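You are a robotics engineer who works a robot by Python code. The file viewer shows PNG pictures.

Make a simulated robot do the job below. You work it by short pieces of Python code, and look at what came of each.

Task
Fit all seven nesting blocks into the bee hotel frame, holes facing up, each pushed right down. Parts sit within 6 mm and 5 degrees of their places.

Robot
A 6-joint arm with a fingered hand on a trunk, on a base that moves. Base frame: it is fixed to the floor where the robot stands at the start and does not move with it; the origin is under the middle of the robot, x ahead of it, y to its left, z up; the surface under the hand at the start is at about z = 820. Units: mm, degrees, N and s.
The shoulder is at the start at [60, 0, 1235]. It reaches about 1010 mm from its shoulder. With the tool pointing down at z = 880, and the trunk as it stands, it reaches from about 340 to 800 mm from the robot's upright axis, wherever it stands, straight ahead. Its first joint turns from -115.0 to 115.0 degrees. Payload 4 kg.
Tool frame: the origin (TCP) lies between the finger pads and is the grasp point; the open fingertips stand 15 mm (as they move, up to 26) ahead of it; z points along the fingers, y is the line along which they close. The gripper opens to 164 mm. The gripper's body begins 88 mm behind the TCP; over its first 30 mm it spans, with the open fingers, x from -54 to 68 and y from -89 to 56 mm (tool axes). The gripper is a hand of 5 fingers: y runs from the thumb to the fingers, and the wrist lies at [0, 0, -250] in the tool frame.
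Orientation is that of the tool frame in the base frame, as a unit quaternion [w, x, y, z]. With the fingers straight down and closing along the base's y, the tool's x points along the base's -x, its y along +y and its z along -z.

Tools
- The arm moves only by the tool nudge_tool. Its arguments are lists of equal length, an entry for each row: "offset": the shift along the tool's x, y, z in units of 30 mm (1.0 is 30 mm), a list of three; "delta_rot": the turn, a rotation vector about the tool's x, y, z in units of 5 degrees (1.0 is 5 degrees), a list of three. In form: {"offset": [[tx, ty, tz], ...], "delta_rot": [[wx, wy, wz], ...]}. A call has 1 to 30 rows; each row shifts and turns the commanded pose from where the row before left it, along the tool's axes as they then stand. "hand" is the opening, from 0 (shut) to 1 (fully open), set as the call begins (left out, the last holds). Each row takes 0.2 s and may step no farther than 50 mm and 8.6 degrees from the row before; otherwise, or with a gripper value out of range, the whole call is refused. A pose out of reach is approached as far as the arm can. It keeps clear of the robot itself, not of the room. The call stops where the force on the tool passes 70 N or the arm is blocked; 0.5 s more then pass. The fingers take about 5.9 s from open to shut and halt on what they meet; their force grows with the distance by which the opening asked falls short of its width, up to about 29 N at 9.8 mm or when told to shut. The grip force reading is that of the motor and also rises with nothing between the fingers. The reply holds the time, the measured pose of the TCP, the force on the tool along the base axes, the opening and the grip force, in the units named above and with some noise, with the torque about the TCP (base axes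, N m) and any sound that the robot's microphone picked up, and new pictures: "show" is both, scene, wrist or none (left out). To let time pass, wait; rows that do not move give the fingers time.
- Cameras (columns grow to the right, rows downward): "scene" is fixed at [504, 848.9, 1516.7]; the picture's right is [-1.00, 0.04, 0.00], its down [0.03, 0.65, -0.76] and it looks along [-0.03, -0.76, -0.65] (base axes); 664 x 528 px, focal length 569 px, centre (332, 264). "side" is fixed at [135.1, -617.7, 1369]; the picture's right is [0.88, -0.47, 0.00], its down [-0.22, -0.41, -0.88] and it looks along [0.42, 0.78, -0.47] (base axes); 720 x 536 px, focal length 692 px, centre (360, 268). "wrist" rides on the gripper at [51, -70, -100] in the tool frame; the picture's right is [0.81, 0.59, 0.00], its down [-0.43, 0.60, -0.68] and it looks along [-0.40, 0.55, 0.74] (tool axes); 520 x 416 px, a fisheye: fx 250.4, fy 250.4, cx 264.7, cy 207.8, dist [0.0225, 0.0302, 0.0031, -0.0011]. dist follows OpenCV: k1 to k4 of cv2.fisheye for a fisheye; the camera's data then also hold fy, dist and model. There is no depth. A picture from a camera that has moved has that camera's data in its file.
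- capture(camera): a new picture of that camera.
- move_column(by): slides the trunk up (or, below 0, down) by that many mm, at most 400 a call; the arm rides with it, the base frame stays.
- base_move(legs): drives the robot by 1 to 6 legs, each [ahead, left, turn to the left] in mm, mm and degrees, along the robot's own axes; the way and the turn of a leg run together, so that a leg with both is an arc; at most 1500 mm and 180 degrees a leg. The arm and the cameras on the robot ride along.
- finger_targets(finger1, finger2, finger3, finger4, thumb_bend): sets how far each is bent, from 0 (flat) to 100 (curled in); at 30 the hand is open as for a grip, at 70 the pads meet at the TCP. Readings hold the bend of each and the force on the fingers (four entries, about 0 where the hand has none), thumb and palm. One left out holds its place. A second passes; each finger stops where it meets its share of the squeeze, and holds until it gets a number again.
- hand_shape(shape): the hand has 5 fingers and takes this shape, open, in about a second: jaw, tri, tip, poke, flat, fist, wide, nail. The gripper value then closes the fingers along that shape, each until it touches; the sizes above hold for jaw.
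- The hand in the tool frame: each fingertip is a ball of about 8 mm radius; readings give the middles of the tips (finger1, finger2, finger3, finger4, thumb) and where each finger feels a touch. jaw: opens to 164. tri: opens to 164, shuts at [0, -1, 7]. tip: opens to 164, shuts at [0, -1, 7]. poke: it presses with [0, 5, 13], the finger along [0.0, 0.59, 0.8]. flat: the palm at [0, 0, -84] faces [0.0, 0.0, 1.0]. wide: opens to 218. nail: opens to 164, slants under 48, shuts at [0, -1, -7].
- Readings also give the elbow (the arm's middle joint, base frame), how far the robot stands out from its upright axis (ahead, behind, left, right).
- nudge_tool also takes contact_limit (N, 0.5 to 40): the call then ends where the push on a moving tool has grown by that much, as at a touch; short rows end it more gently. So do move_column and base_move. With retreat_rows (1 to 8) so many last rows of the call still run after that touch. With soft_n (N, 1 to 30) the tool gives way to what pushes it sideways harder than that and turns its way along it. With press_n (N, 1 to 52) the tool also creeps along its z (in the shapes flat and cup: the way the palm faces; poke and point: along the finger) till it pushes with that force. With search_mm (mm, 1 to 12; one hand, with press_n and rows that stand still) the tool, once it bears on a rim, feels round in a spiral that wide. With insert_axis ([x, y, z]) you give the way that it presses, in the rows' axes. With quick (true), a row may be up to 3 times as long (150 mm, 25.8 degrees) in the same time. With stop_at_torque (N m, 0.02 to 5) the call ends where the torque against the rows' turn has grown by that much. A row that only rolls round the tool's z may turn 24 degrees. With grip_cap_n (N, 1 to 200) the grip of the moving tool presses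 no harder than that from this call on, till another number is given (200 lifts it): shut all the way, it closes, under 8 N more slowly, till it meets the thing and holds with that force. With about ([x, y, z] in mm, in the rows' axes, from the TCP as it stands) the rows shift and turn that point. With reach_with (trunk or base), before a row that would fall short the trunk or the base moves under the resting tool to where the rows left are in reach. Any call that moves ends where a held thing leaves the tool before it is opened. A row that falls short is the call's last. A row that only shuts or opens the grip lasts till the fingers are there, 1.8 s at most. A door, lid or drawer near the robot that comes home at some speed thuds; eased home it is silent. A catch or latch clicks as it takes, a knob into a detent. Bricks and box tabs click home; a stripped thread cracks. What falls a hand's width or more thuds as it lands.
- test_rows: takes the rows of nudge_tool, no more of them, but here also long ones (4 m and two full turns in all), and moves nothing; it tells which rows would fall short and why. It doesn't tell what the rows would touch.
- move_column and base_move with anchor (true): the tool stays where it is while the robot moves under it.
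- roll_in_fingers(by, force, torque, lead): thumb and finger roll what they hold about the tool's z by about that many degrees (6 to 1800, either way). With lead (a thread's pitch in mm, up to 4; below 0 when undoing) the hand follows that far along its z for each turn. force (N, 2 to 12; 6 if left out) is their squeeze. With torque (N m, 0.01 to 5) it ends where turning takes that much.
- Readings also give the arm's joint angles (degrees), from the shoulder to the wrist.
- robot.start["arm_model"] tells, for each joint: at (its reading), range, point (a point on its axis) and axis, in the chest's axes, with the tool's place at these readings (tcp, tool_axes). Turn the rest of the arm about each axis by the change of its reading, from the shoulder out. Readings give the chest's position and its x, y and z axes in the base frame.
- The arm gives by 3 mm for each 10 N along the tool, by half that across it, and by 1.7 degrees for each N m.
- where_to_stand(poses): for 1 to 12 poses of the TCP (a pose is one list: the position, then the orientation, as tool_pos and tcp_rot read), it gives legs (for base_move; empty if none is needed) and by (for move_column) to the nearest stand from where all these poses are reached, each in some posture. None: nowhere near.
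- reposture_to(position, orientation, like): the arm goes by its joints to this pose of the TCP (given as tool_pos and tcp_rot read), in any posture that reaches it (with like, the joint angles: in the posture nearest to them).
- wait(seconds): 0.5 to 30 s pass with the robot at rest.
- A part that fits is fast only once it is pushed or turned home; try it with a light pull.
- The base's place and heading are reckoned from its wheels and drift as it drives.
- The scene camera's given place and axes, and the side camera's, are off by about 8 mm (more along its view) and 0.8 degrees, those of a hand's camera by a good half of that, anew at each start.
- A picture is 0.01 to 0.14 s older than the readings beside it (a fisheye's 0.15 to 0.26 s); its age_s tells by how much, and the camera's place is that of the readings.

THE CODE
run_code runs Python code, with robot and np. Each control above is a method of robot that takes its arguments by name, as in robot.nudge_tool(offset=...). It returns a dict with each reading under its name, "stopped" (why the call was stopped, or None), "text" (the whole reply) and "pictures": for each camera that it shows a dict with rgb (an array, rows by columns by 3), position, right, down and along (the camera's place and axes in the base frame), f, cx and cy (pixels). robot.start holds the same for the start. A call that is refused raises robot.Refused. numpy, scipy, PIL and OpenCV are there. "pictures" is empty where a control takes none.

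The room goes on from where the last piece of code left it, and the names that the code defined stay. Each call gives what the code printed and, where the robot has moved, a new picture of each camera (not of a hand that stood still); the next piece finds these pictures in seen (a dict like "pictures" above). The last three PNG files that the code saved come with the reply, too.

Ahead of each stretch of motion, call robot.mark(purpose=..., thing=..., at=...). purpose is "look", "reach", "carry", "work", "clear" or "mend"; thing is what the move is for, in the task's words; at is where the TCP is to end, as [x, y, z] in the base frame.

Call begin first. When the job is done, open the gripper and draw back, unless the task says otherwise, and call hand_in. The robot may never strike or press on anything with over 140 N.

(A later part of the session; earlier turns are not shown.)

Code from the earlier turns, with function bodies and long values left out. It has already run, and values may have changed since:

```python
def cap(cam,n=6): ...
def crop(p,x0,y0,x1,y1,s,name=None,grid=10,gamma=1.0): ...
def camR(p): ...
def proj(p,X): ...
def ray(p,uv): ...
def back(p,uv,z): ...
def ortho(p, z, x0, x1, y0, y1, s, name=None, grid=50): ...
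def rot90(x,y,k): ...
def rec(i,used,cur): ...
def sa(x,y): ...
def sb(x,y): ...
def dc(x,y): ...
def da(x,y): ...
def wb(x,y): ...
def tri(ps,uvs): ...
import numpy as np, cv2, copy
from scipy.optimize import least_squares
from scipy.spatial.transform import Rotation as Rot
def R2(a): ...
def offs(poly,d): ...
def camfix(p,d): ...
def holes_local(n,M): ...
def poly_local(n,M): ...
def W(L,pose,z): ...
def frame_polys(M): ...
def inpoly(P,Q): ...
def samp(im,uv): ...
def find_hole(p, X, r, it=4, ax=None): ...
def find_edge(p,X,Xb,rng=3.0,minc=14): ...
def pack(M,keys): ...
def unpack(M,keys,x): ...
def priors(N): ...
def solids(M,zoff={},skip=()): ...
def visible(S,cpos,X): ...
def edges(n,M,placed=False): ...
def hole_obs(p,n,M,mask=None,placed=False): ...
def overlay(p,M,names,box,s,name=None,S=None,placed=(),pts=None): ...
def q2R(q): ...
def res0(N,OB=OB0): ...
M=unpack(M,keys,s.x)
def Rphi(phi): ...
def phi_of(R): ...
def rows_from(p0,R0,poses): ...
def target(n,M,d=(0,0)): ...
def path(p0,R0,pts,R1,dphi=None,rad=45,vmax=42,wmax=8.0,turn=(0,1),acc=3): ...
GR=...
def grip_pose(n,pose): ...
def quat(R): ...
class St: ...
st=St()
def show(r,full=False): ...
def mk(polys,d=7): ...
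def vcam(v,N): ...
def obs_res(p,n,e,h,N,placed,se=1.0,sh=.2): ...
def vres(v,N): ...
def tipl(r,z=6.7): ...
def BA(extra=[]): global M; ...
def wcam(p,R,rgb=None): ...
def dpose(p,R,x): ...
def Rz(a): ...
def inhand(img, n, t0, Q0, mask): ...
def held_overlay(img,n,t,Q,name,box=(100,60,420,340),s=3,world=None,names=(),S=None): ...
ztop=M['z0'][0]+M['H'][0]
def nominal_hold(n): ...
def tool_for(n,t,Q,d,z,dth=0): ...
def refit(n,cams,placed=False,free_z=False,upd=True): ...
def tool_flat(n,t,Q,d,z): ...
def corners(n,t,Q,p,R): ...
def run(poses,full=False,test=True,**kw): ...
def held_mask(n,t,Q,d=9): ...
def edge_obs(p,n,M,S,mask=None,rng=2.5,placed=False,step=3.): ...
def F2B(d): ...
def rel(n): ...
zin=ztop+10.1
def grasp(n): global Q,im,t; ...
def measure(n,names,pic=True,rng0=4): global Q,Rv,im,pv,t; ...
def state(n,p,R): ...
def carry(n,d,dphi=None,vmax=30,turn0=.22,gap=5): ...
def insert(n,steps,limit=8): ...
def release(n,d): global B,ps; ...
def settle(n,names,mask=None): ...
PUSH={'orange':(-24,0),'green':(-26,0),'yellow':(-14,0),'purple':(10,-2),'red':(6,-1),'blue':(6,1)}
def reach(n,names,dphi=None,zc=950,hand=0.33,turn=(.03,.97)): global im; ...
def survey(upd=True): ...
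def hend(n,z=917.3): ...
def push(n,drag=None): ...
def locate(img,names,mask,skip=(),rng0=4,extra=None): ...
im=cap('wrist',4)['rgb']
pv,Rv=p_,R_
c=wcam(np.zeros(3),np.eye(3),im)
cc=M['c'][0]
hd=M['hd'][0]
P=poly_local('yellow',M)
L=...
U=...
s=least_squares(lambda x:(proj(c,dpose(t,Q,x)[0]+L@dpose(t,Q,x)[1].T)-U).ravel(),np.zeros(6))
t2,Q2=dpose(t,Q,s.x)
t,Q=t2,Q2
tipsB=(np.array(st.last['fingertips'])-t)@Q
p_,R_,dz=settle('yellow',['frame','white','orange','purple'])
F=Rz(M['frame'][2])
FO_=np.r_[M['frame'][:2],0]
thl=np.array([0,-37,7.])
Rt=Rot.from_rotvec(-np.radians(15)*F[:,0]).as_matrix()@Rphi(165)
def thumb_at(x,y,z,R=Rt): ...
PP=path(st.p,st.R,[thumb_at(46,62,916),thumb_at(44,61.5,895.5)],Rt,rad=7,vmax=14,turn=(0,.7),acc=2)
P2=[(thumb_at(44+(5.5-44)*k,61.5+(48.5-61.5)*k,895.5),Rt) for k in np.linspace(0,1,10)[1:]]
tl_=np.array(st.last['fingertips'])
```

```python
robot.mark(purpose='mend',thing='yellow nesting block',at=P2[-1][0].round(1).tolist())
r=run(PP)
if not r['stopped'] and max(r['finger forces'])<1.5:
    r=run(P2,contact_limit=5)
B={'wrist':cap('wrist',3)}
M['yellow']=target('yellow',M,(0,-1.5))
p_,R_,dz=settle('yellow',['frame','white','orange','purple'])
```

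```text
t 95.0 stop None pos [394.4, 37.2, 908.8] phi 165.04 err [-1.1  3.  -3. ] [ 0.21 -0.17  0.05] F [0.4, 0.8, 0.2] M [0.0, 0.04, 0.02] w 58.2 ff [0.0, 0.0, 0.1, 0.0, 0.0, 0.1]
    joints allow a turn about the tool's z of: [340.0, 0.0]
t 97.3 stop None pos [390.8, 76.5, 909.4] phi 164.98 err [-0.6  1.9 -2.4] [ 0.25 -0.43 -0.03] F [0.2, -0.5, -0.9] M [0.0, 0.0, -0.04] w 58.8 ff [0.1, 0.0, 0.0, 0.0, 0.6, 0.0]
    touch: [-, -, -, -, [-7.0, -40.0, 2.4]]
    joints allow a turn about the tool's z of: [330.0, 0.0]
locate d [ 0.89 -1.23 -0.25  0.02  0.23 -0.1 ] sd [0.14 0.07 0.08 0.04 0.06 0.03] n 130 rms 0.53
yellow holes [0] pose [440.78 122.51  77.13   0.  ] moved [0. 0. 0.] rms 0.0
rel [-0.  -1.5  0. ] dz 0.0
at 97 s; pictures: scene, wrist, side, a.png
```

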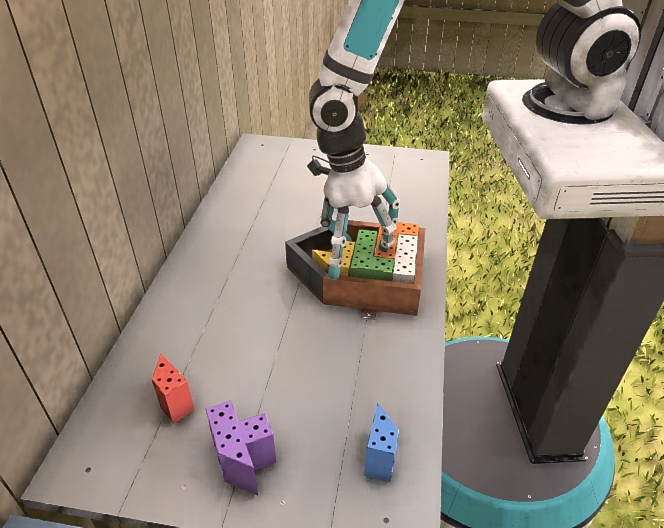

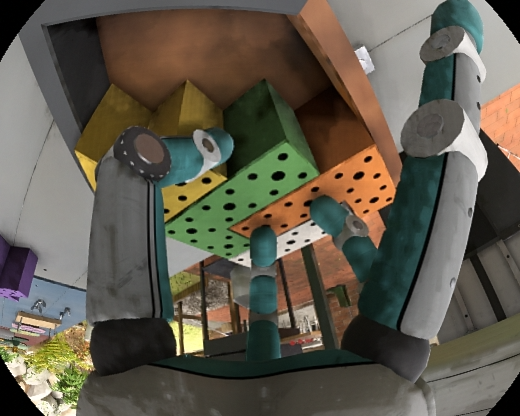

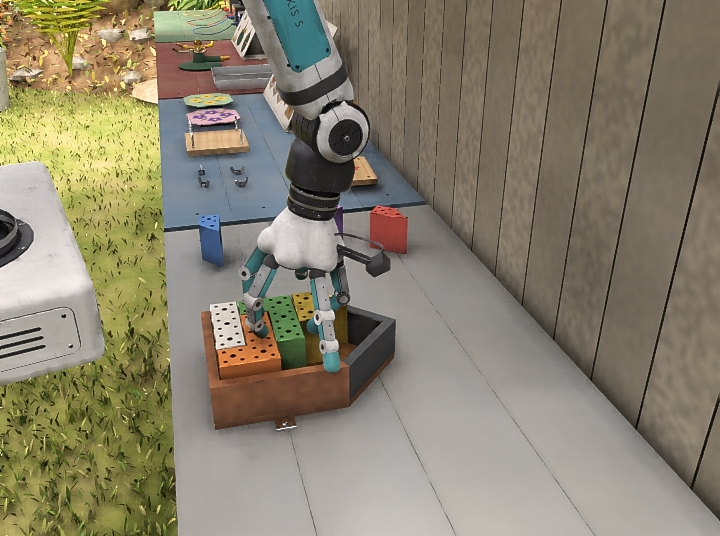

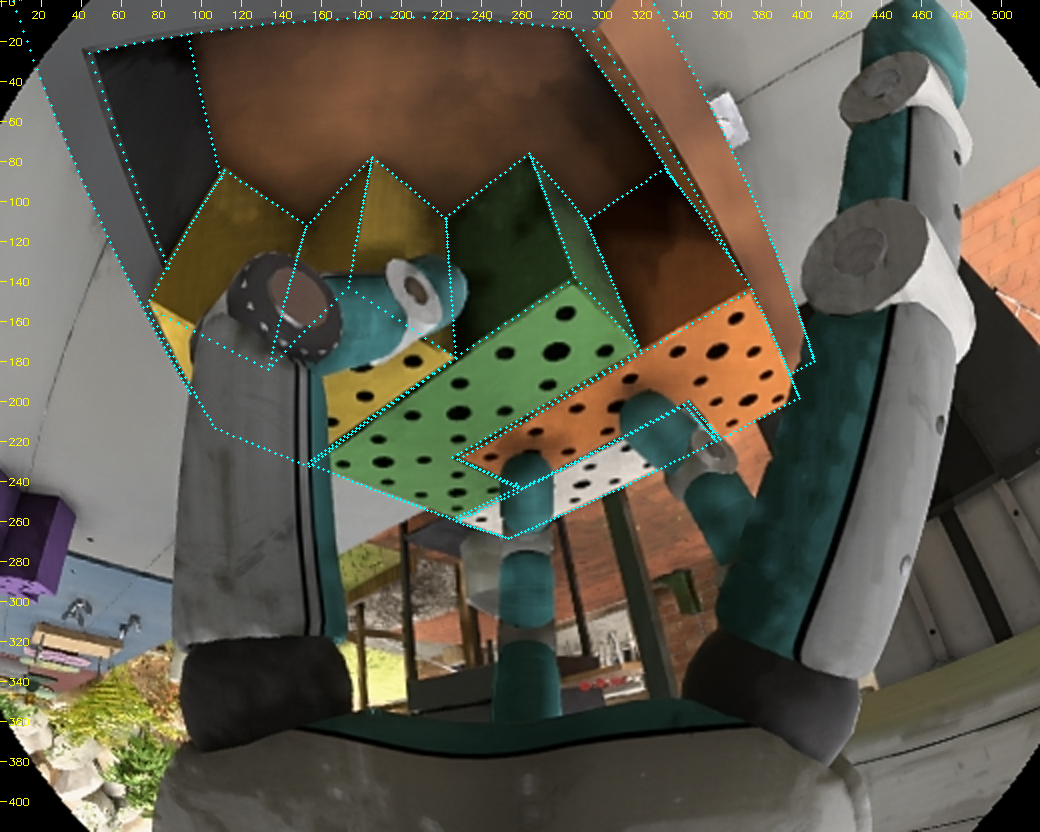

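```python
survey()
st.p,st.R=p_,R_
n='yellow';c=W([PUSH[n]],M[n],0)[0,:2];R=Rphi(155);top=np.r_[c+1.5*R[:2,1],zin+20]
robot.mark(purpose='work',thing='yellow nesting block',at=[*top[:2].round(1).tolist(),round(zin+14,1)])
PP=path(st.p,st.R,[st.p+F2B((3,0,21)),top],R,rad=6,vmax=13,turn=(.25,.95),acc=2)
print([round((p+R_@thl)[2],1) for p,R_ in PP])
r=run(PP,hand=0.075)
r=run([(top+[0,0,-2.5*i],R) for i in range(1,7)],contact_limit=10)
st.p=np.r_[top[:2],r['tool_pos'][2]+1.2];st.R=R
GR['purple']=((31,0),90)
reach('purple',['purple','red'],dphi=-136)
survey();
```

```text
white holes [15, 15] pose [ 3.2921e+02  1.1179e+02  7.7120e+01 -2.0000e-02] moved [ 0.02 -0.01  0.01] rms 0.23
   rel [-0.38 -0.81 -0.01]
orange holes [10, 12] pose [ 3.4792e+02  3.3530e+01 -1.0294e+02  2.0000e-02] moved [ 0.02 -0.05 -0.2 ] rms 1.03
   rel [ 0.36 -0.83 -0.07]
green holes [20, 16] pose [ 4.0640e+02  1.2934e+02  7.7110e+01 -1.0000e-02] moved [-1.47  0.69  1.01] rms 0.52
   rel [ 1.   -0.85 -0.02]
yellow holes [6, 7] pose [4.4221e+02 1.2265e+02 7.5310e+01 4.0000e-02] moved [ 1.43  0.14 -1.82] rms 1.81
   rel [-0.45 -0.14 -1.82]
[np.float64(900.3), np.float64(911.6), np.float64(915.2), np.float64(915.0), np.float64(914.9), np.float64(914.8), np.float64(914.7), np.float64(913.9)]
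t 99.4 stop None pos [436.8, 111.3, 918.3] phi 155.25 err [-0.5  1.6 -2.6] [-0.28  0.23  0.25] F [0.0, -0.2, -0.3] M [-0.01, -0.03, -0.05] w 12.6 ff [0.0, 0.0, 0.0, 0.0, 0.1, 0.1]
    joints allow a turn about the tool's z of: [310.0, -30.0]
t 100.9 stop stopped in row 5: the force on the tool changed by as much as was asked; the commanded pose now lies on the row's line, as far along as the tool got pos [434.7, 112.7, 916.2] phi 155.25 err [-2.6  3.  10.3] [-0.28  0.23  0.25] F [-0.8, 0.2, 1.3] M [0.04, 0.04, -0.04] w 12.5 ff [0.1, 0.0, 0.8, 0.0, 0.1, 0.0]
    touch: [-, -, [-8.4, 8.6, 15.6], -, -]
    joints allow a turn about the tool's z of: [310.0, -30.0]
    stopped in row 5: the force on the tool changed by as much as was asked; the commanded pose now lies on the row's line, as far along as the tool got
20 rows
t 105.3 stop None pos [613.3, 421.6, 910.6] phi 19.12 err [-3.4  3.5 -4.4] [-0.29 -0.21  0.04] F [-1.1, -1.0, 0.2] M [-0.01, -0.02, -0.02] w 54.3 ff [0.0, 0.1, 0.1, 0.0, 0.1, 0.1]
    joints allow a turn about the tool's z of: [150.0, -190.0]
locate d [-1.57 -0.46 -1.35 -0.25  0.1   0.19] sd [0.07 0.05 0.11 0.09 0.09 0.03] n 296 rms 0.59
white holes [15, 15] pose [ 3.2920e+02  1.1179e+02  7.7110e+01 -2.0000e-02] moved [-0.01 -0.   -0.01] rms 0.24
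   rel [-0.38 -0.83 -0.02]
orange holes [20, 20] pose [ 3.4790e+02  3.3580e+01 -1.0273e+02  2.0000e-02] moved [-0.02  0.05  0.2 ] rms 0.27
   rel [ 0.32 -0.87  0.14]
green holes [20, 20] pose [ 4.0642e+02  1.2934e+02  7.7080e+01 -2.0000e-02] moved [ 0.02 -0.01 -0.03] rms 0.26
   rel [ 1.   -0.83 -0.05]
yellow holes [11, 11] pose [ 4.4229e+02  1.2271e+02  7.5250e+01 -4.0000e-02] moved [ 0.07  0.05 -0.07] rms 0.25
   rel [-0.52 -0.08 -1.88]
at 105 s; pictures: scene, wrist, side, a.png
```

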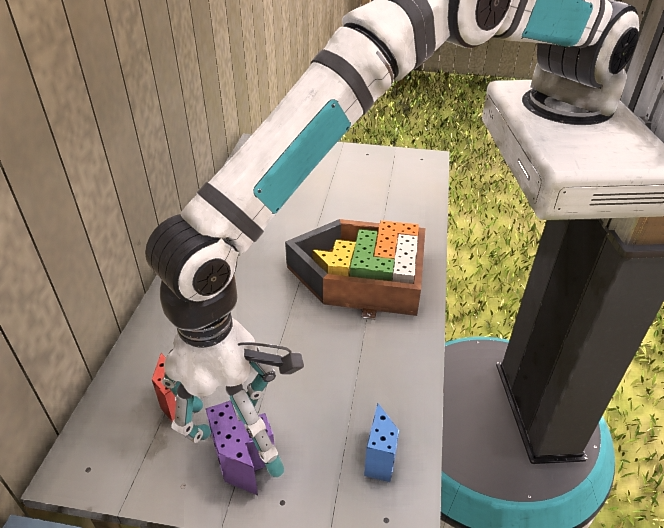

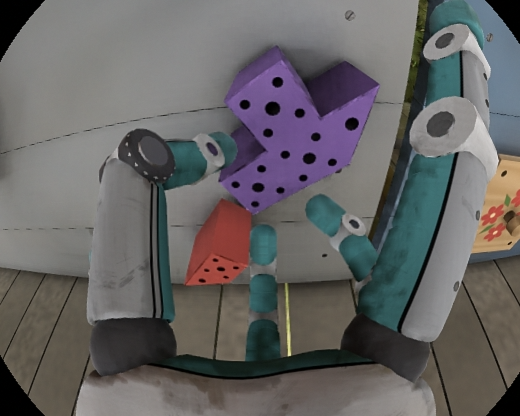

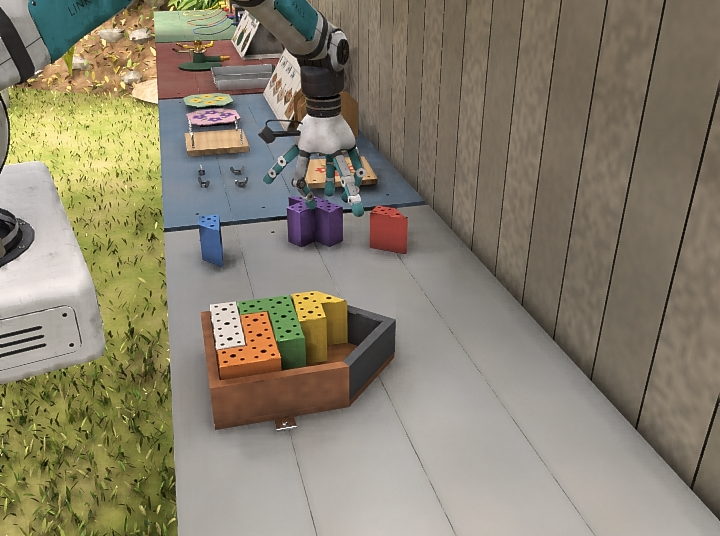

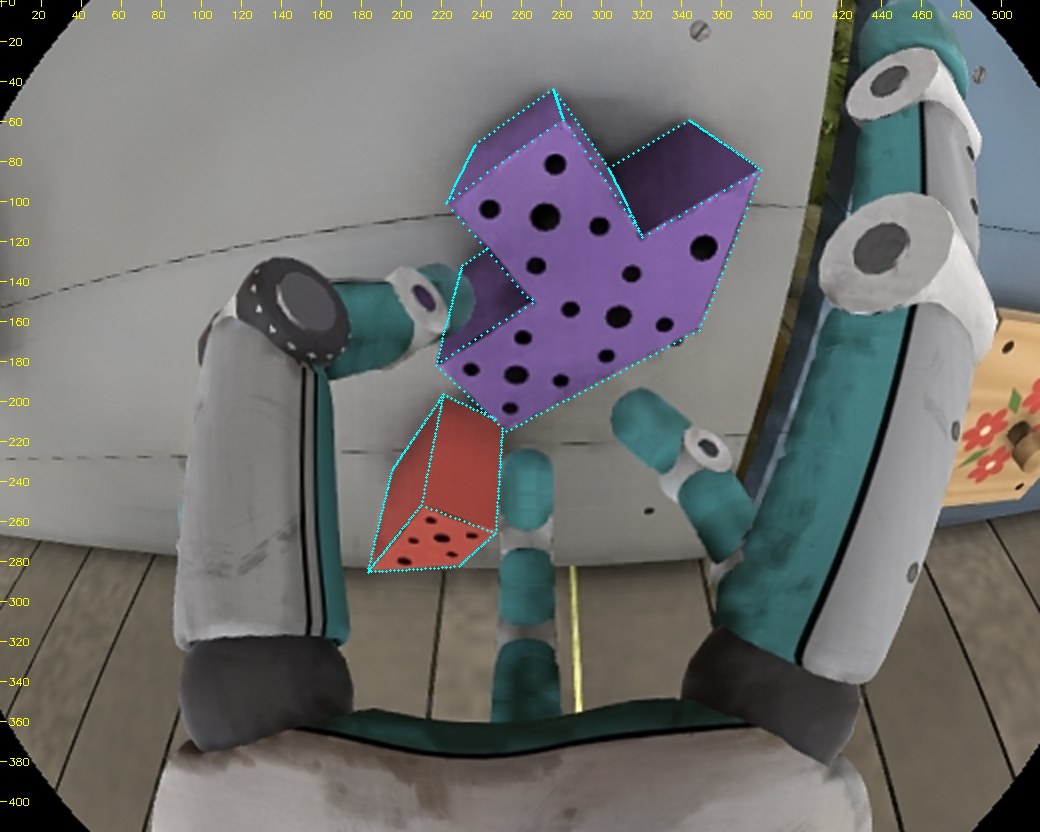

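```python
zg=ztop-4
grasp('purple')
if st.last['finger forces'][4]>18 and t[2]<-3 and np.abs(np.degrees(Q[:2,2])).max()<2.5:
    r=carry('purple',(3.5,2),dphi=-122,turn0=.14)
    if not r['stopped']: measure('purple',['frame','white','orange','green','yellow'])
```

```text
t 106.4 stop None pos [619.4, 423.2, 886.5] phi 19.22 err [ 2.7  5.1 -0.3] [ 0.21 -0.29  0.13] F [-0.5, -0.1, -0.6] M [0.03, -0.01, 0.02] w 54.3 ff [0.0, 0.1, 0.0, 0.0, 0.0, 0.1]
    joints allow a turn about the tool's z of: [150.0, -190.0]
t 108.8 stop None pos [619.7, 422.9, 887.1] phi 19.22 err [3.  4.8 0.3] [ 0.12 -0.23  0.13] F [0.3, -0.3, -0.2] M [-0.01, -0.01, 0.01] w 36.1 ff [0.1, 14.0, 15.6, 0.0, 29.5, 0.0]
    mean force: [-0.29, 0.16, 0.25]
    touch: [-, [11.7, 14.9, 4.9], [-12.5, 14.8, 6.4], -, [-0.3, -20.0, 6.0]]
    joints allow a turn about the tool's z of: [150.0, -190.0]
inhand purple 15 holes rms px 0.06 d [ 0.15  0.35  0.41 -0.02 -1.09 -0.33] sd [0.03 0.05 0.07 0.15 0.1  0.04] t [31.15 -2.35 -3.59] tilt [ 1.09 -0.02]
21 rows
t 114.2 stop None pos [390.3, 22.4, 966.5] phi -103.10 err [ 1.5  3.6 -3.3] [0.35 0.13 0.1 ] F [0.1, 0.7, -2.4] M [0.01, 0.04, 0.0] w 36.1 ff [0.1, 15.7, 17.2, 0.1, 32.9, 0.0]
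    touch: [-, [14.3, 14.0, 4.8], [-13.2, 14.6, 5.7], -, [-0.6, -21.3, 6.0]]
    joints allow a turn about the tool's z of: [60.0, -280.0]
inhand purple 15 holes rms px 0.04 d [ 0.1  -1.38  0.58 -0.54 -0.6   0.09] sd [0.03 0.04 0.07 0.15 0.09 0.04] t [31.25 -3.73 -3.01] tilt [ 1.69 -0.56]
locate d [ 1.01  1.61  0.55 -0.18  0.11 -0.01] sd [0.12 0.13 0.19 0.1  0.09 0.03] n 117 rms 0.34
purple top off [-2.33  4.02 71.38] bottom off [-1.83  2.99 71.39] yaw -0.01 lean [-0.43  0.87]
at 114 s; pictures: scene, wrist, side, a.png
```

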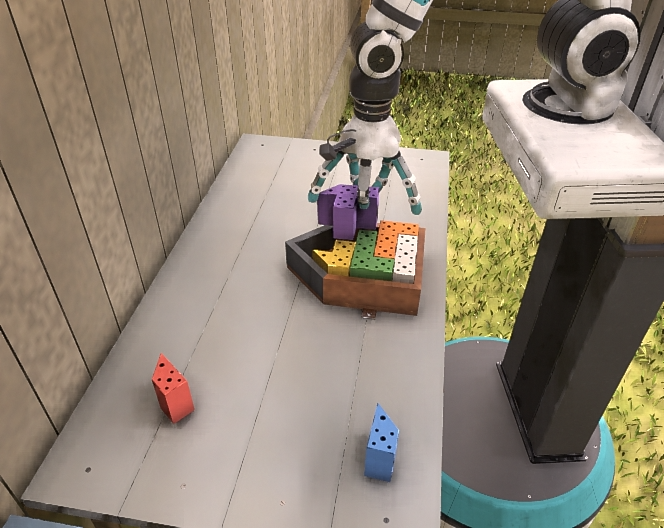

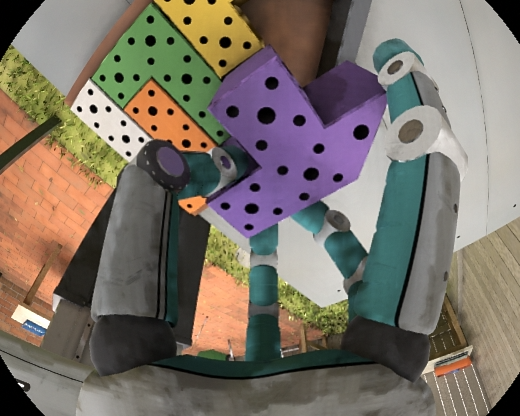

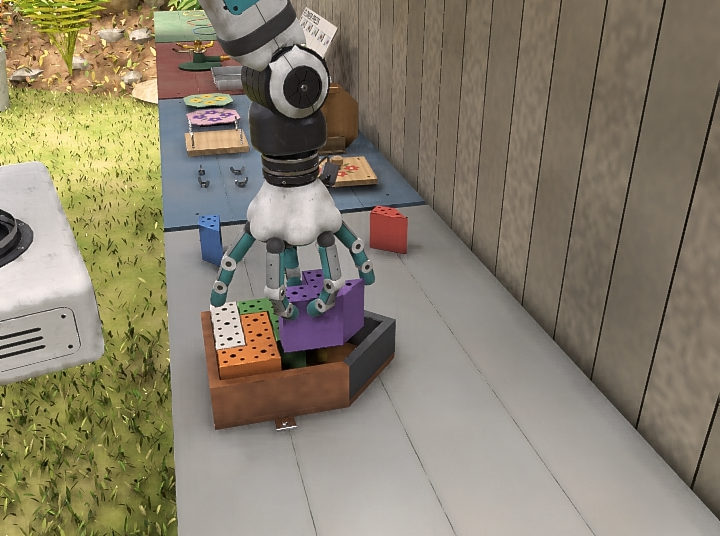

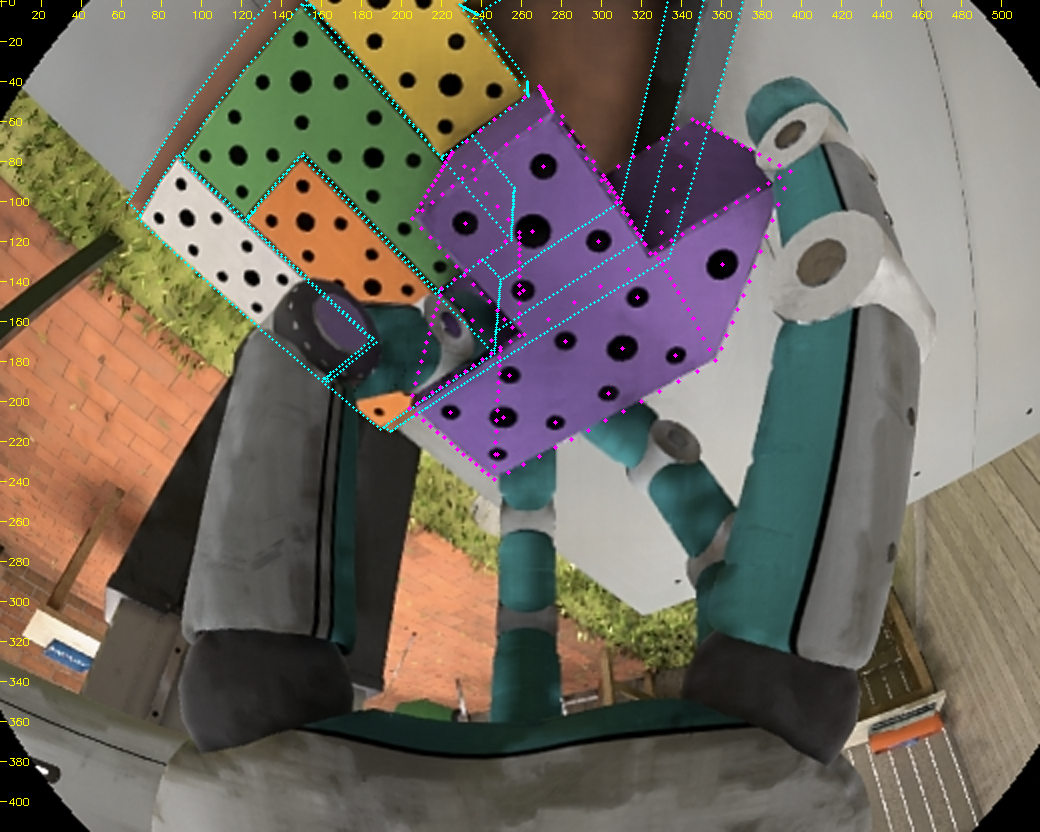

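```python
h=hend('purple',917.6);print(h)
r=insert('purple',[(2.8,1.3,71.5),(2.8,1.2,68),(2.5,1,63),(.5,-.5,59),(-1.6,-1.6,55),(-1.8,-1.8,50),(-1.6,-1.6,44),(-.8,-1.4,37),(0,-1.3,29),(.5,-1.3,h)])
measure('purple',['frame','white','orange'])
```

```text
20.623746789725942
t 117.0 stop None pos [385.1, 22.4, 918.2] phi -102.98 err [-0.7  1.3  0.6] [-0.02  0.02  0.12] F [-0.8, -0.2, -2.5] M [0.03, 0.02, 0.0] w 36.1 ff [0.1, 16.3, 17.4, 0.1, 33.7, 0.0]
    touch: [-, [13.8, 13.8, 4.6], [-12.9, 13.0, 5.8], -, [0.4, -20.5, 5.9]]
    joints allow a turn about the tool's z of: [60.0, -280.0]
inhand purple 15 holes rms px 0.05 d [-0.02 -0.13  0.05  0.19  0.07 -0.06] sd [0.03 0.04 0.07 0.16 0.09 0.04] t [31.23 -3.86 -2.97] tilt [ 1.61 -0.37]
locate d [ 1.42 -0.24  0.18 -0.37  0.12 -0.11] sd [0.15 0.11 0.2  0.09 0.13 0.08] n 61 rms 0.43
purple top off [ 0.4  -0.31 23.1 ] bottom off [ 0.67 -0.28 23.1 ] yaw 0.08 lean [-0.22 -0.03]
at 117 s; pictures: scene, wrist, side, a.png
```

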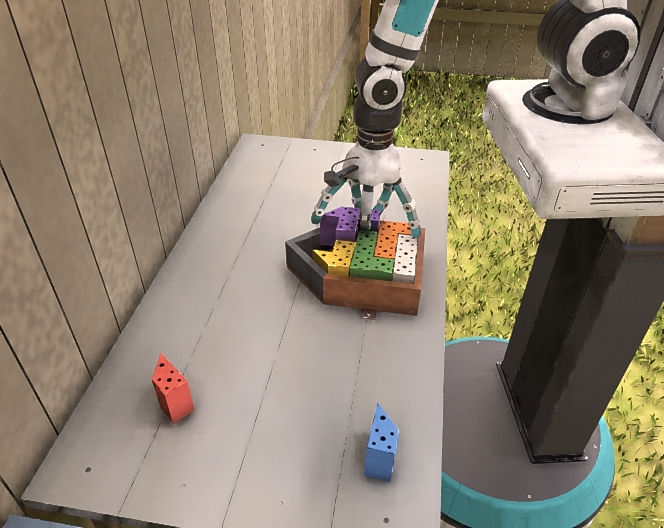

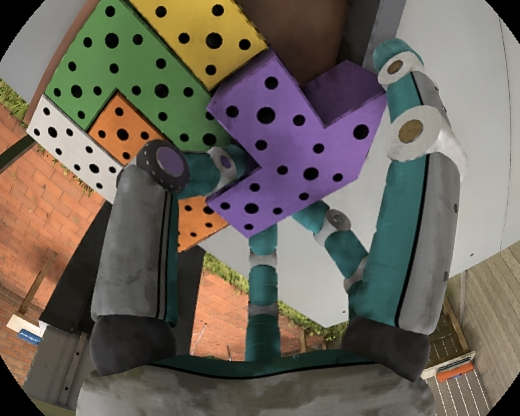

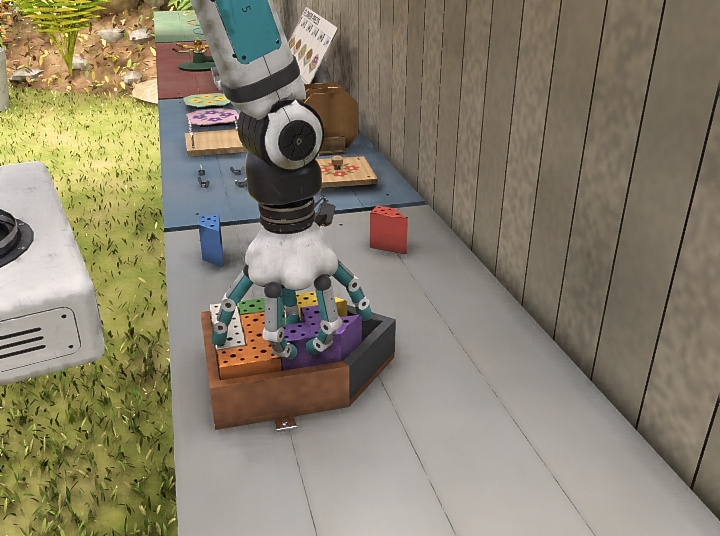

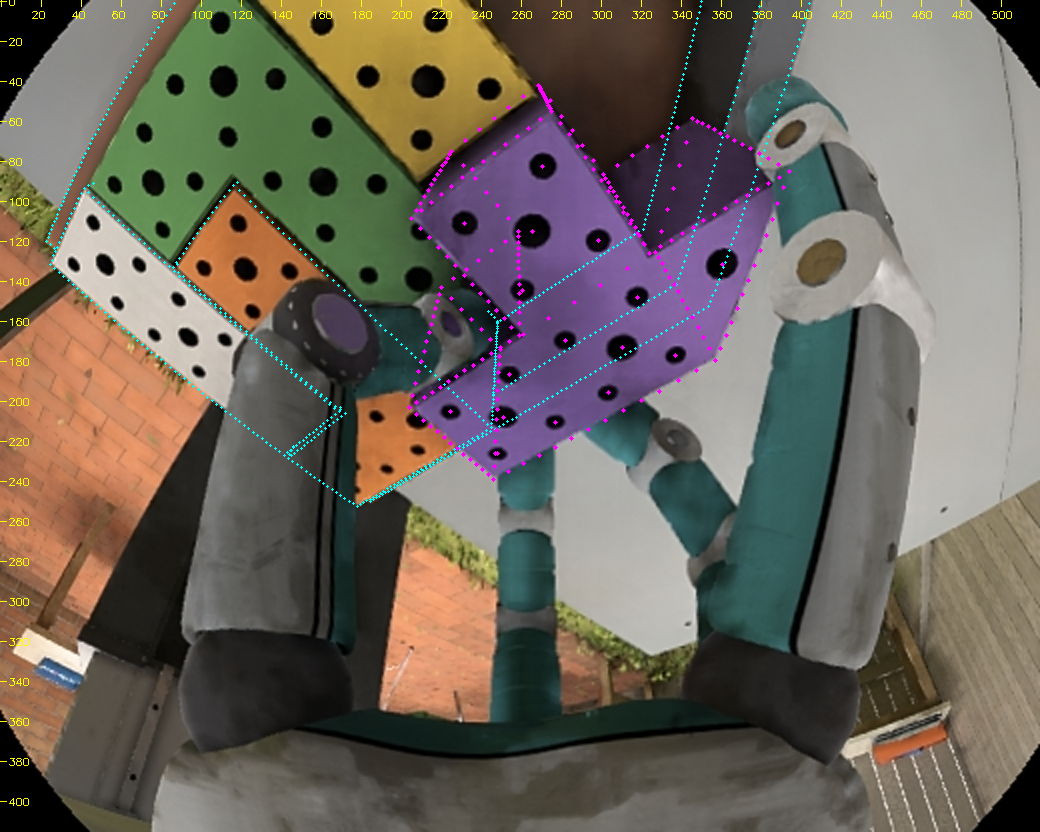

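```python
release('purple',(0,-1,-2))
p_,R_,dz=settle('purple',['frame','white','orange'])
```

```text
t 117.5 stop None pos [383.4, 22.1, 915.2] phi -103.09 err [-2.4  1.1 -3. ] [ 0.36 -0.23 -0.01] F [1.0, 0.6, -1.6] M [0.05, 0.1, 0.01] w 36.0 ff [0.1, 16.3, 17.3, 0.0, 33.9, 0.0]
    touch: [-, [14.1, 14.2, 4.8], [-13.6, 14.1, 6.0], -, [0.1, -20.9, 5.6]]
    joints allow a turn about the tool's z of: [60.0, -280.0]
t 118.6 stop None pos [383.2, 21.9, 915.2] phi -103.09 err [-2.6  0.9 -3. ] [ 0.36 -0.23 -0.01] F [-0.8, -0.2, 0.3] M [-0.01, 0.0, -0.02] w 42.3 ff [0.1, 0.0, 0.1, 0.1, 0.1, 0.1]
    mean force: [0.62, -0.38, -0.35]
    joints allow a turn about the tool's z of: [60.0, -280.0]
locate d [ 2.36  0.09 -0.24 -0.22  0.29 -0.06] sd [0.15 0.16 0.18 0.11 0.13 0.1 ] n 87 rms 0.43
purple holes [14] pose [ 4.1687e+02  1.9230e+01  1.6725e+02 -1.0000e-01] moved [-1.53  1.43  0.12] rms 0.27
rel [-1.06 -1.81  0.12] dz -0.1
at 119 s; pictures: scene, wrist, side, a.png
```

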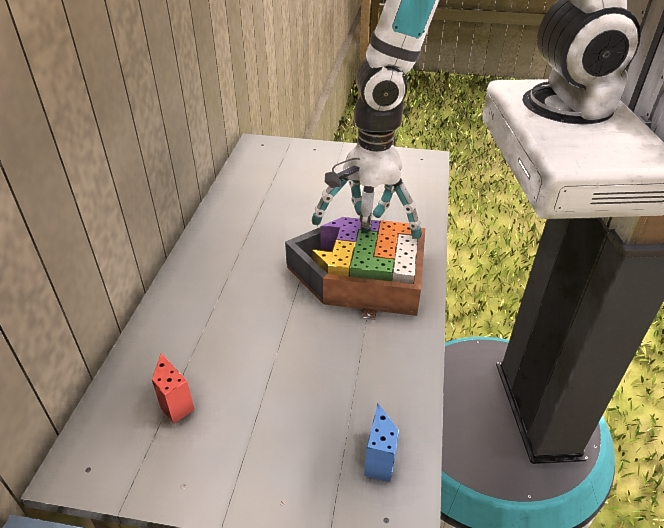

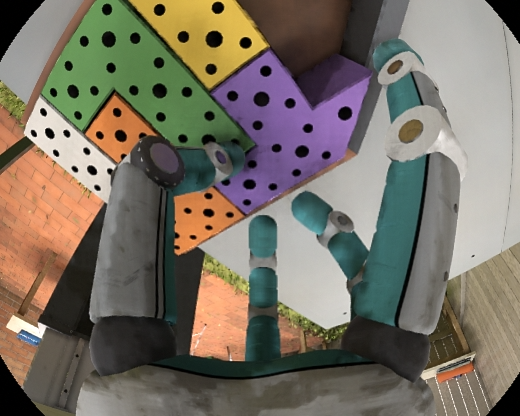

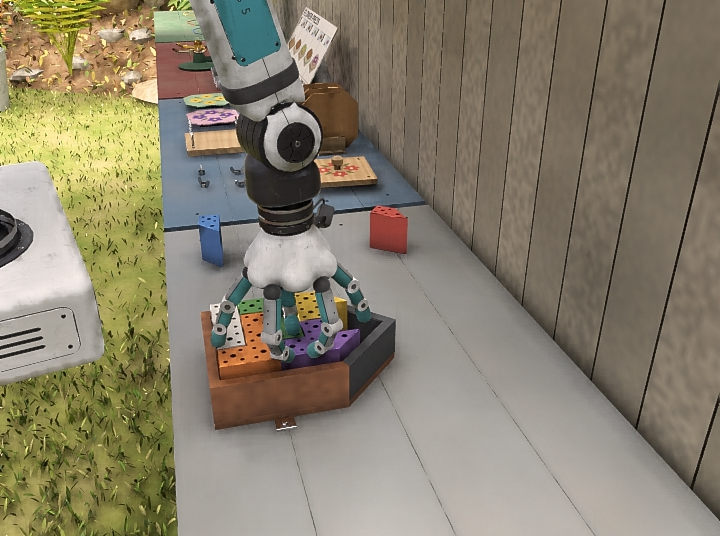

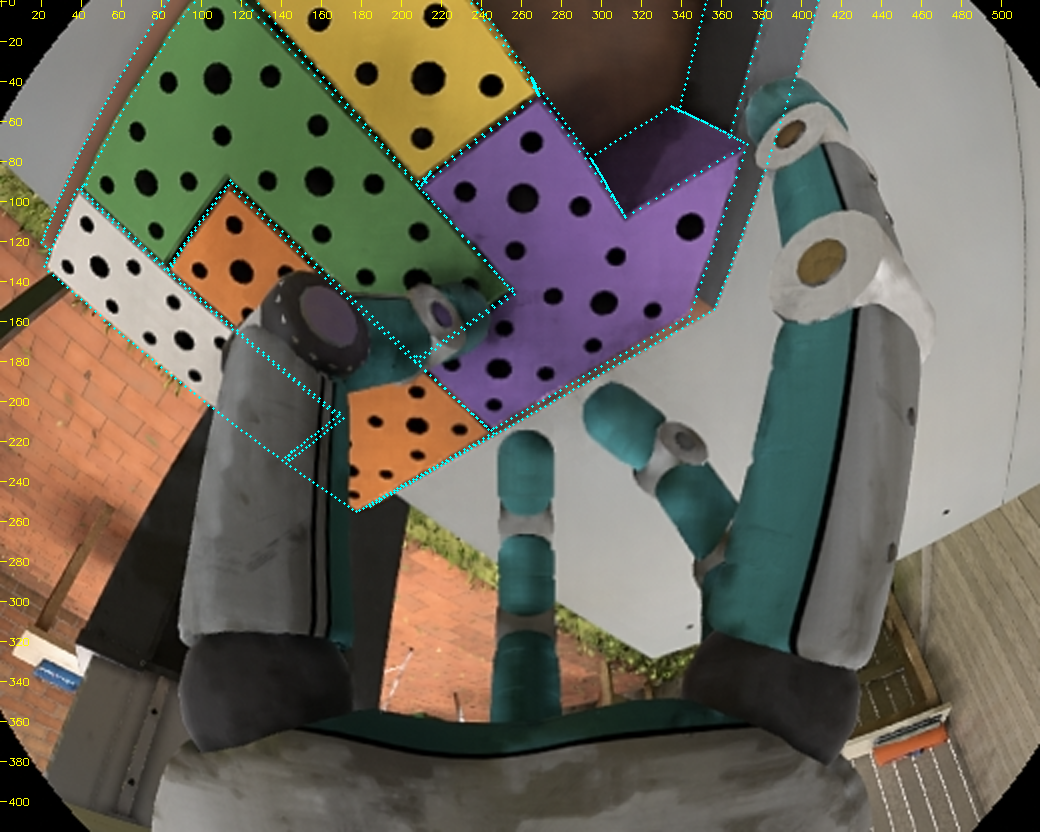

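```python
st.p,st.R=p_,R_
push('purple')
GR['red']=((7,0),-90);GR['blue']=((7,0),90)
reach('red',['red','blue','frame'],dphi=-37)
survey();
```

```text
t 120.0 stop None pos [406.3, 22.8, 919.0] phi -103.10 err [-0.9  0.9 -0.9] [ 0.29 -0.49  0.06] F [0.8, 0.6, -0.4] M [0.01, 0.02, -0.02] w 14.0 ff [0.0, 0.1, 0.0, 0.1, 0.0, 0.0]
    joints allow a turn about the tool's z of: [60.0, -280.0]
t 121.3 stop stopped in row 4: the force on the tool changed by as much as was asked; the commanded pose now lies on the row's line, as far along as the tool got pos [407.4, 22.2, 916.3] phi -103.10 err [ 0.2  0.3 11.4] [ 0.29 -0.49  0.06] F [0.0, 0.4, 1.4] M [0.0, 0.01, 0.0] w 11.9 ff [0.0, 0.1, 0.7, 0.1, 0.0, 0.1]
    touch: [-, -, [-7.7, 9.6, 16.3], -, -]
    joints allow a turn about the tool's z of: [60.0, -280.0]
    stopped in row 4: the force on the tool changed by as much as was asked; the commanded pose now lies on the row's line, as far along as the tool got
14 rows
t 125.2 stop None pos [693.0, 349.2, 915.2] phi -139.80 err [-1.   2.5  0.2] [ 0.17 -0.46  0.25] F [0.2, -0.3, 1.3] M [-0.02, -0.02, 0.0] w 54.5 ff [0.1, 0.1, 0.0, 0.0, 0.0, 0.1]
    joints allow a turn about the tool's z of: [0.0, -340.0]
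locate d [-0.9  -0.88 -0.19  0.33  0.05  0.04] sd [0.17 0.09 0.28 0.1  0.07 0.05] n 172 rms 0.64
white holes [15, 15] pose [ 3.2920e+02  1.1179e+02  7.7110e+01 -2.0000e-02] moved [-0. -0. -0.] rms 0.25
   rel [-0.38 -0.83 -0.02]
orange holes [20, 20] pose [ 3.4790e+02  3.3570e+01 -1.0274e+02  2.0000e-02] moved [ 0.   -0.01 -0.  ] rms 0.27
   rel [ 0.33 -0.86  0.13]
green holes [20, 20] pose [ 4.0652e+02  1.3066e+02  7.7070e+01 -3.0000e-02] moved [ 0.1   1.33 -0.01] rms 0.24
   rel [-0.32 -1.03 -0.06]
yellow holes [11, 11] pose [ 4.4223e+02  1.2283e+02  7.5720e+01 -6.0000e-02] moved [-0.06  0.12  0.47] rms 0.27
   rel [-0.63 -0.16 -1.41]
purple holes [16, 16] pose [ 4.1678e+02  1.9290e+01  1.6720e+02 -2.0000e-02] moved [-0.09  0.05 -0.05] rms 0.25
   rel [-1.09 -1.91  0.07]
at 125 s; pictures: scene, wrist, side, a.png
```

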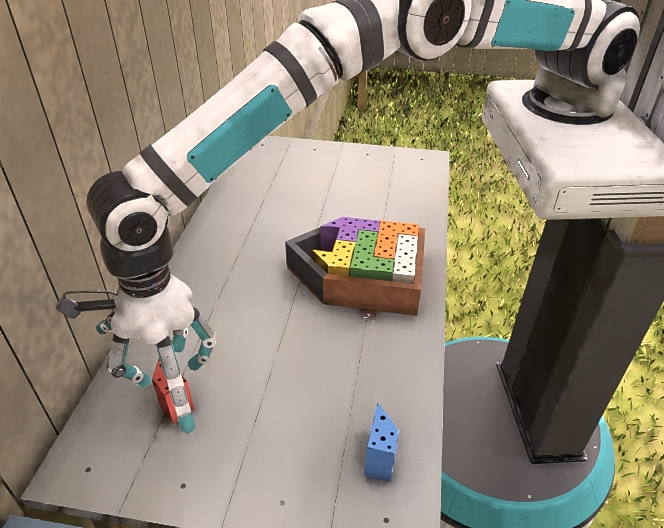

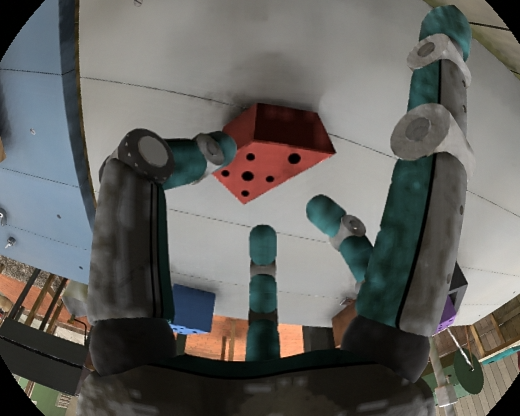

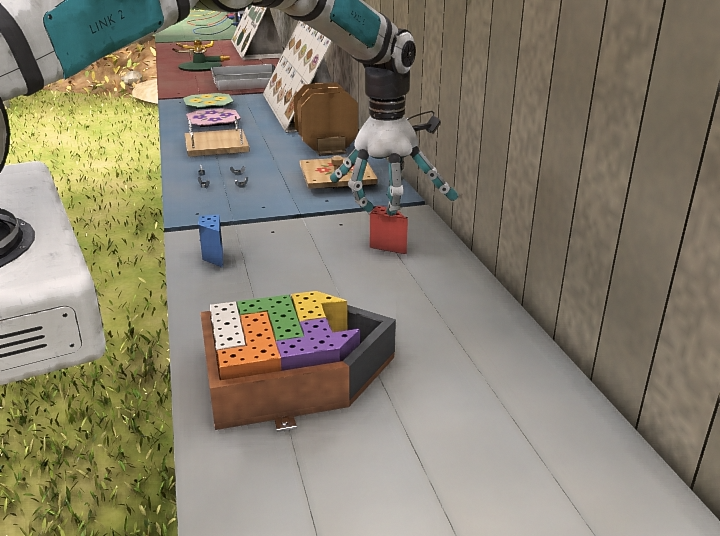

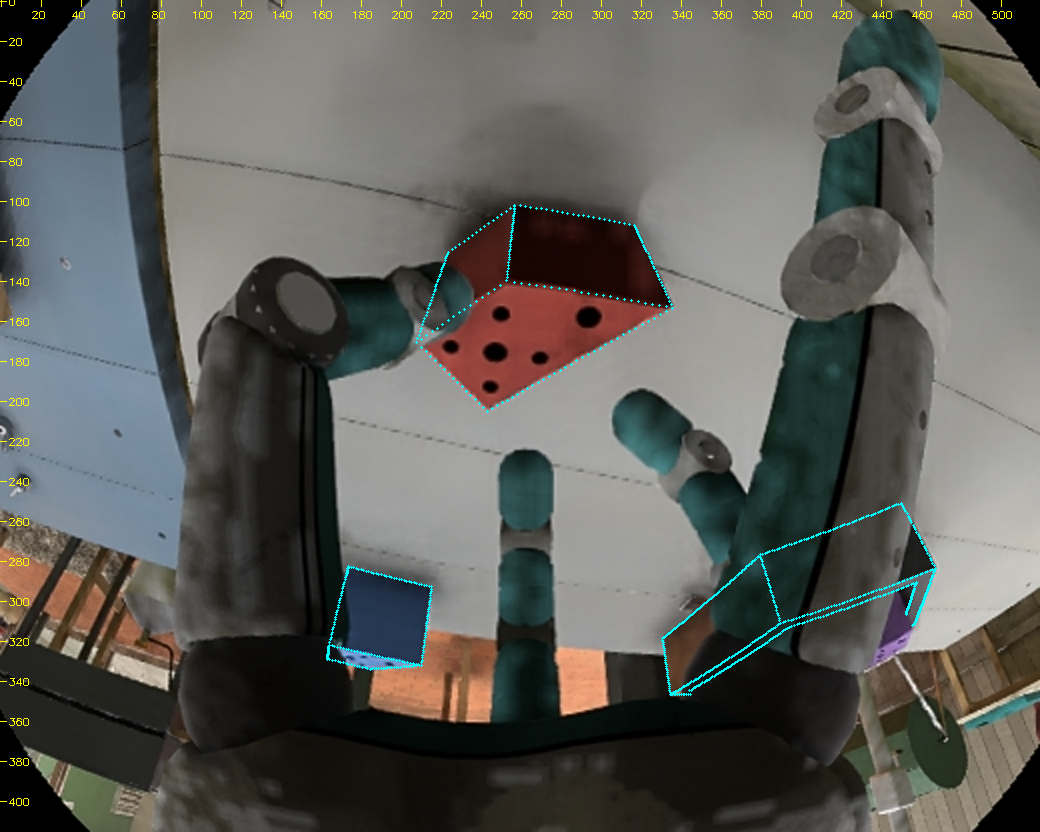

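```python
def inhand(img,n,t0,Q0,mask):
    c=wcam(np.zeros(3),np.eye(3),img);L=holes_local(n,M);L3=np.c_[L[:,:2],np.zeros(len(L))];t,Q=t0,Q0
    P=poly_local(n,M);H=M['H'][0];EX=np.zeros((0,3));EU=EN=np.zeros((0,2))
    for it in range(4):
        ii=[];U=[]
        for i in range(len(L)):
            X=t+Q@L3[i];u=proj(c,X).round().astype(int)
            if not(0<=u[0]<520 and 0<=u[1]<416) or mask[u[1],u[0]]: continue
            h=find_hole(c,X,L[i,2],ax=Q.T[:2],it=6)
            if h is not None: ii.append(i);U.append(h[0])
        U=np.array(U)
        if it>=2:
            cl=Q.T@(c['position']-t);EX=[];ED=[]
            for i in range(len(P)):
                a,b=P[i-1],P[i];nn=np.array([(b-a)[1],-(b-a)[0]]);nn/=np.linalg.norm(nn)
                if nn@(cl[:2]-a)>15:
                    for k in np.linspace(.12,.88,12): EX.append(np.r_[a+k*(b-a),-H]);ED.append(np.r_[b-a,0])
            EX=np.array(EX);ED=np.array(ED);u,nn,ok=find_edge(c,t+EX@Q.T,t+(EX+.01*ED)@Q.T,2.5)
            ok&=~mask[u[:,1].round().astype(int),u[:,0].round().astype(int)];EX,EU,EN=EX[ok],u[ok],nn[ok]
        def f(x):
            a,B=dpose(t0,Q0,x);return np.r_[(proj(c,a+L3[ii]@B.T)-U).ravel()/.12,((proj(c,a+EX@B.T)-EU)*EN).sum(1)/1.2,x/[5,5,5,3,3,5]]
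        s=least_squares(f,np.zeros(6),loss='soft_l1');t,Q=dpose(t0,Q0,s.x)
        if it==1: tilt1=np.degrees(Q[:2,2]).round(2)
    sd=np.sqrt(np.diag(np.linalg.inv(s.jac.T@s.jac)))
    print('inhand',n,len(ii),len(EX),'rms',(s.fun[:-6].std()).round(2),'d',s.x.round(2),'sd',sd.round(2),'t',t.round(2),'tilt',np.degrees(Q[:2,2]).round(2),'holes only',tilt1)
    return t,Q
GR['red']=((8,0),-90);GR['blue']=((8,0),90)
grasp('red')
if st.last['finger forces'][4]>18 and t[2]<-2.5 and np.abs(np.degrees(Q[:2,2])).max()<2.5:
    r=carry('red',(10,1.5),dphi=37,turn0=.25)
    if not r['stopped']: measure('red',['frame','white','orange','green','yellow','purple'])
```

```text
t 126.6 stop None pos [696.2, 349.7, 886.2] phi -140.21 err [ 1.5  3.7 -0.6] [-0.3  -0.11 -0.16] F [-0.2, -0.1, -0.2] M [0.02, -0.01, -0.01] w 54.5 ff [0.0, 0.0, 0.1, 0.1, 0.0, 0.0]
    joints allow a turn about the tool's z of: [0.0, -340.0]
t 128.3 stop None pos [696.2, 349.7, 885.9] phi -140.21 err [ 1.5  3.7 -0.9] [-0.26 -0.01 -0.16] F [0.1, -0.8, 0.8] M [0.0, -0.02, 0.0] w 36.0 ff [0.0, 14.0, 14.6, 0.0, 28.5, 0.1]
    mean force: [0.0, -0.31, 0.09]
    touch: [-, [11.3, 16.3, 5.1], [-10.4, 15.7, 5.6], -, [-0.5, -18.6, 6.3]]
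    joints allow a turn about the tool's z of: [0.0, -340.0]
inhand red 6 15 rms 0.22 d [-0.    0.92 -0.92  0.07  0.31 -0.05] sd [0.1  0.12 0.17 0.24 0.22 0.18] t [-8.   -1.78 -4.92] tilt [-0.31  0.07] holes only [-0.38  0.18]
17 rows
t 132.2 stop None pos [474.2, 70.4, 970.9] phi -103.21 err [-1.5  4.6  1.9] [-0.09 -0.08 -0.29] F [-0.5, 0.9, -0.5] M [0.01, 0.02, -0.02] w 35.3 ff [0.1, 16.1, 16.3, 0.0, 32.3, 0.1]
    touch: [-, [11.6, 13.6, 4.9], [-13.1, 14.7, 5.4], -, [0.4, -20.5, 6.1]]
    joints allow a turn about the tool's z of: [60.0, -280.0]
inhand red 6 16 rms 0.18 d [-0.03 -1.85  0.29 -0.76 -0.32  0.52] sd [0.1  0.12 0.17 0.19 0.23 0.17] t [-8.04 -3.63 -4.62] tilt [ 0.01 -0.69] holes only [ 0.01 -0.64]
locate d [ 0.37  0.3  -0.65 -0.07  0.08 -0.03] sd [0.13 0.17 0.29 0.1  0.1  0.04] n 121 rms 0.54
red top off [5.380e+00 1.000e-02 7.575e+01] bottom off [ 6.48 -0.34 75.76] yaw -0.85 lean [-0.92  0.3 ]
at 132 s; pictures: scene, wrist, side, a.png
```

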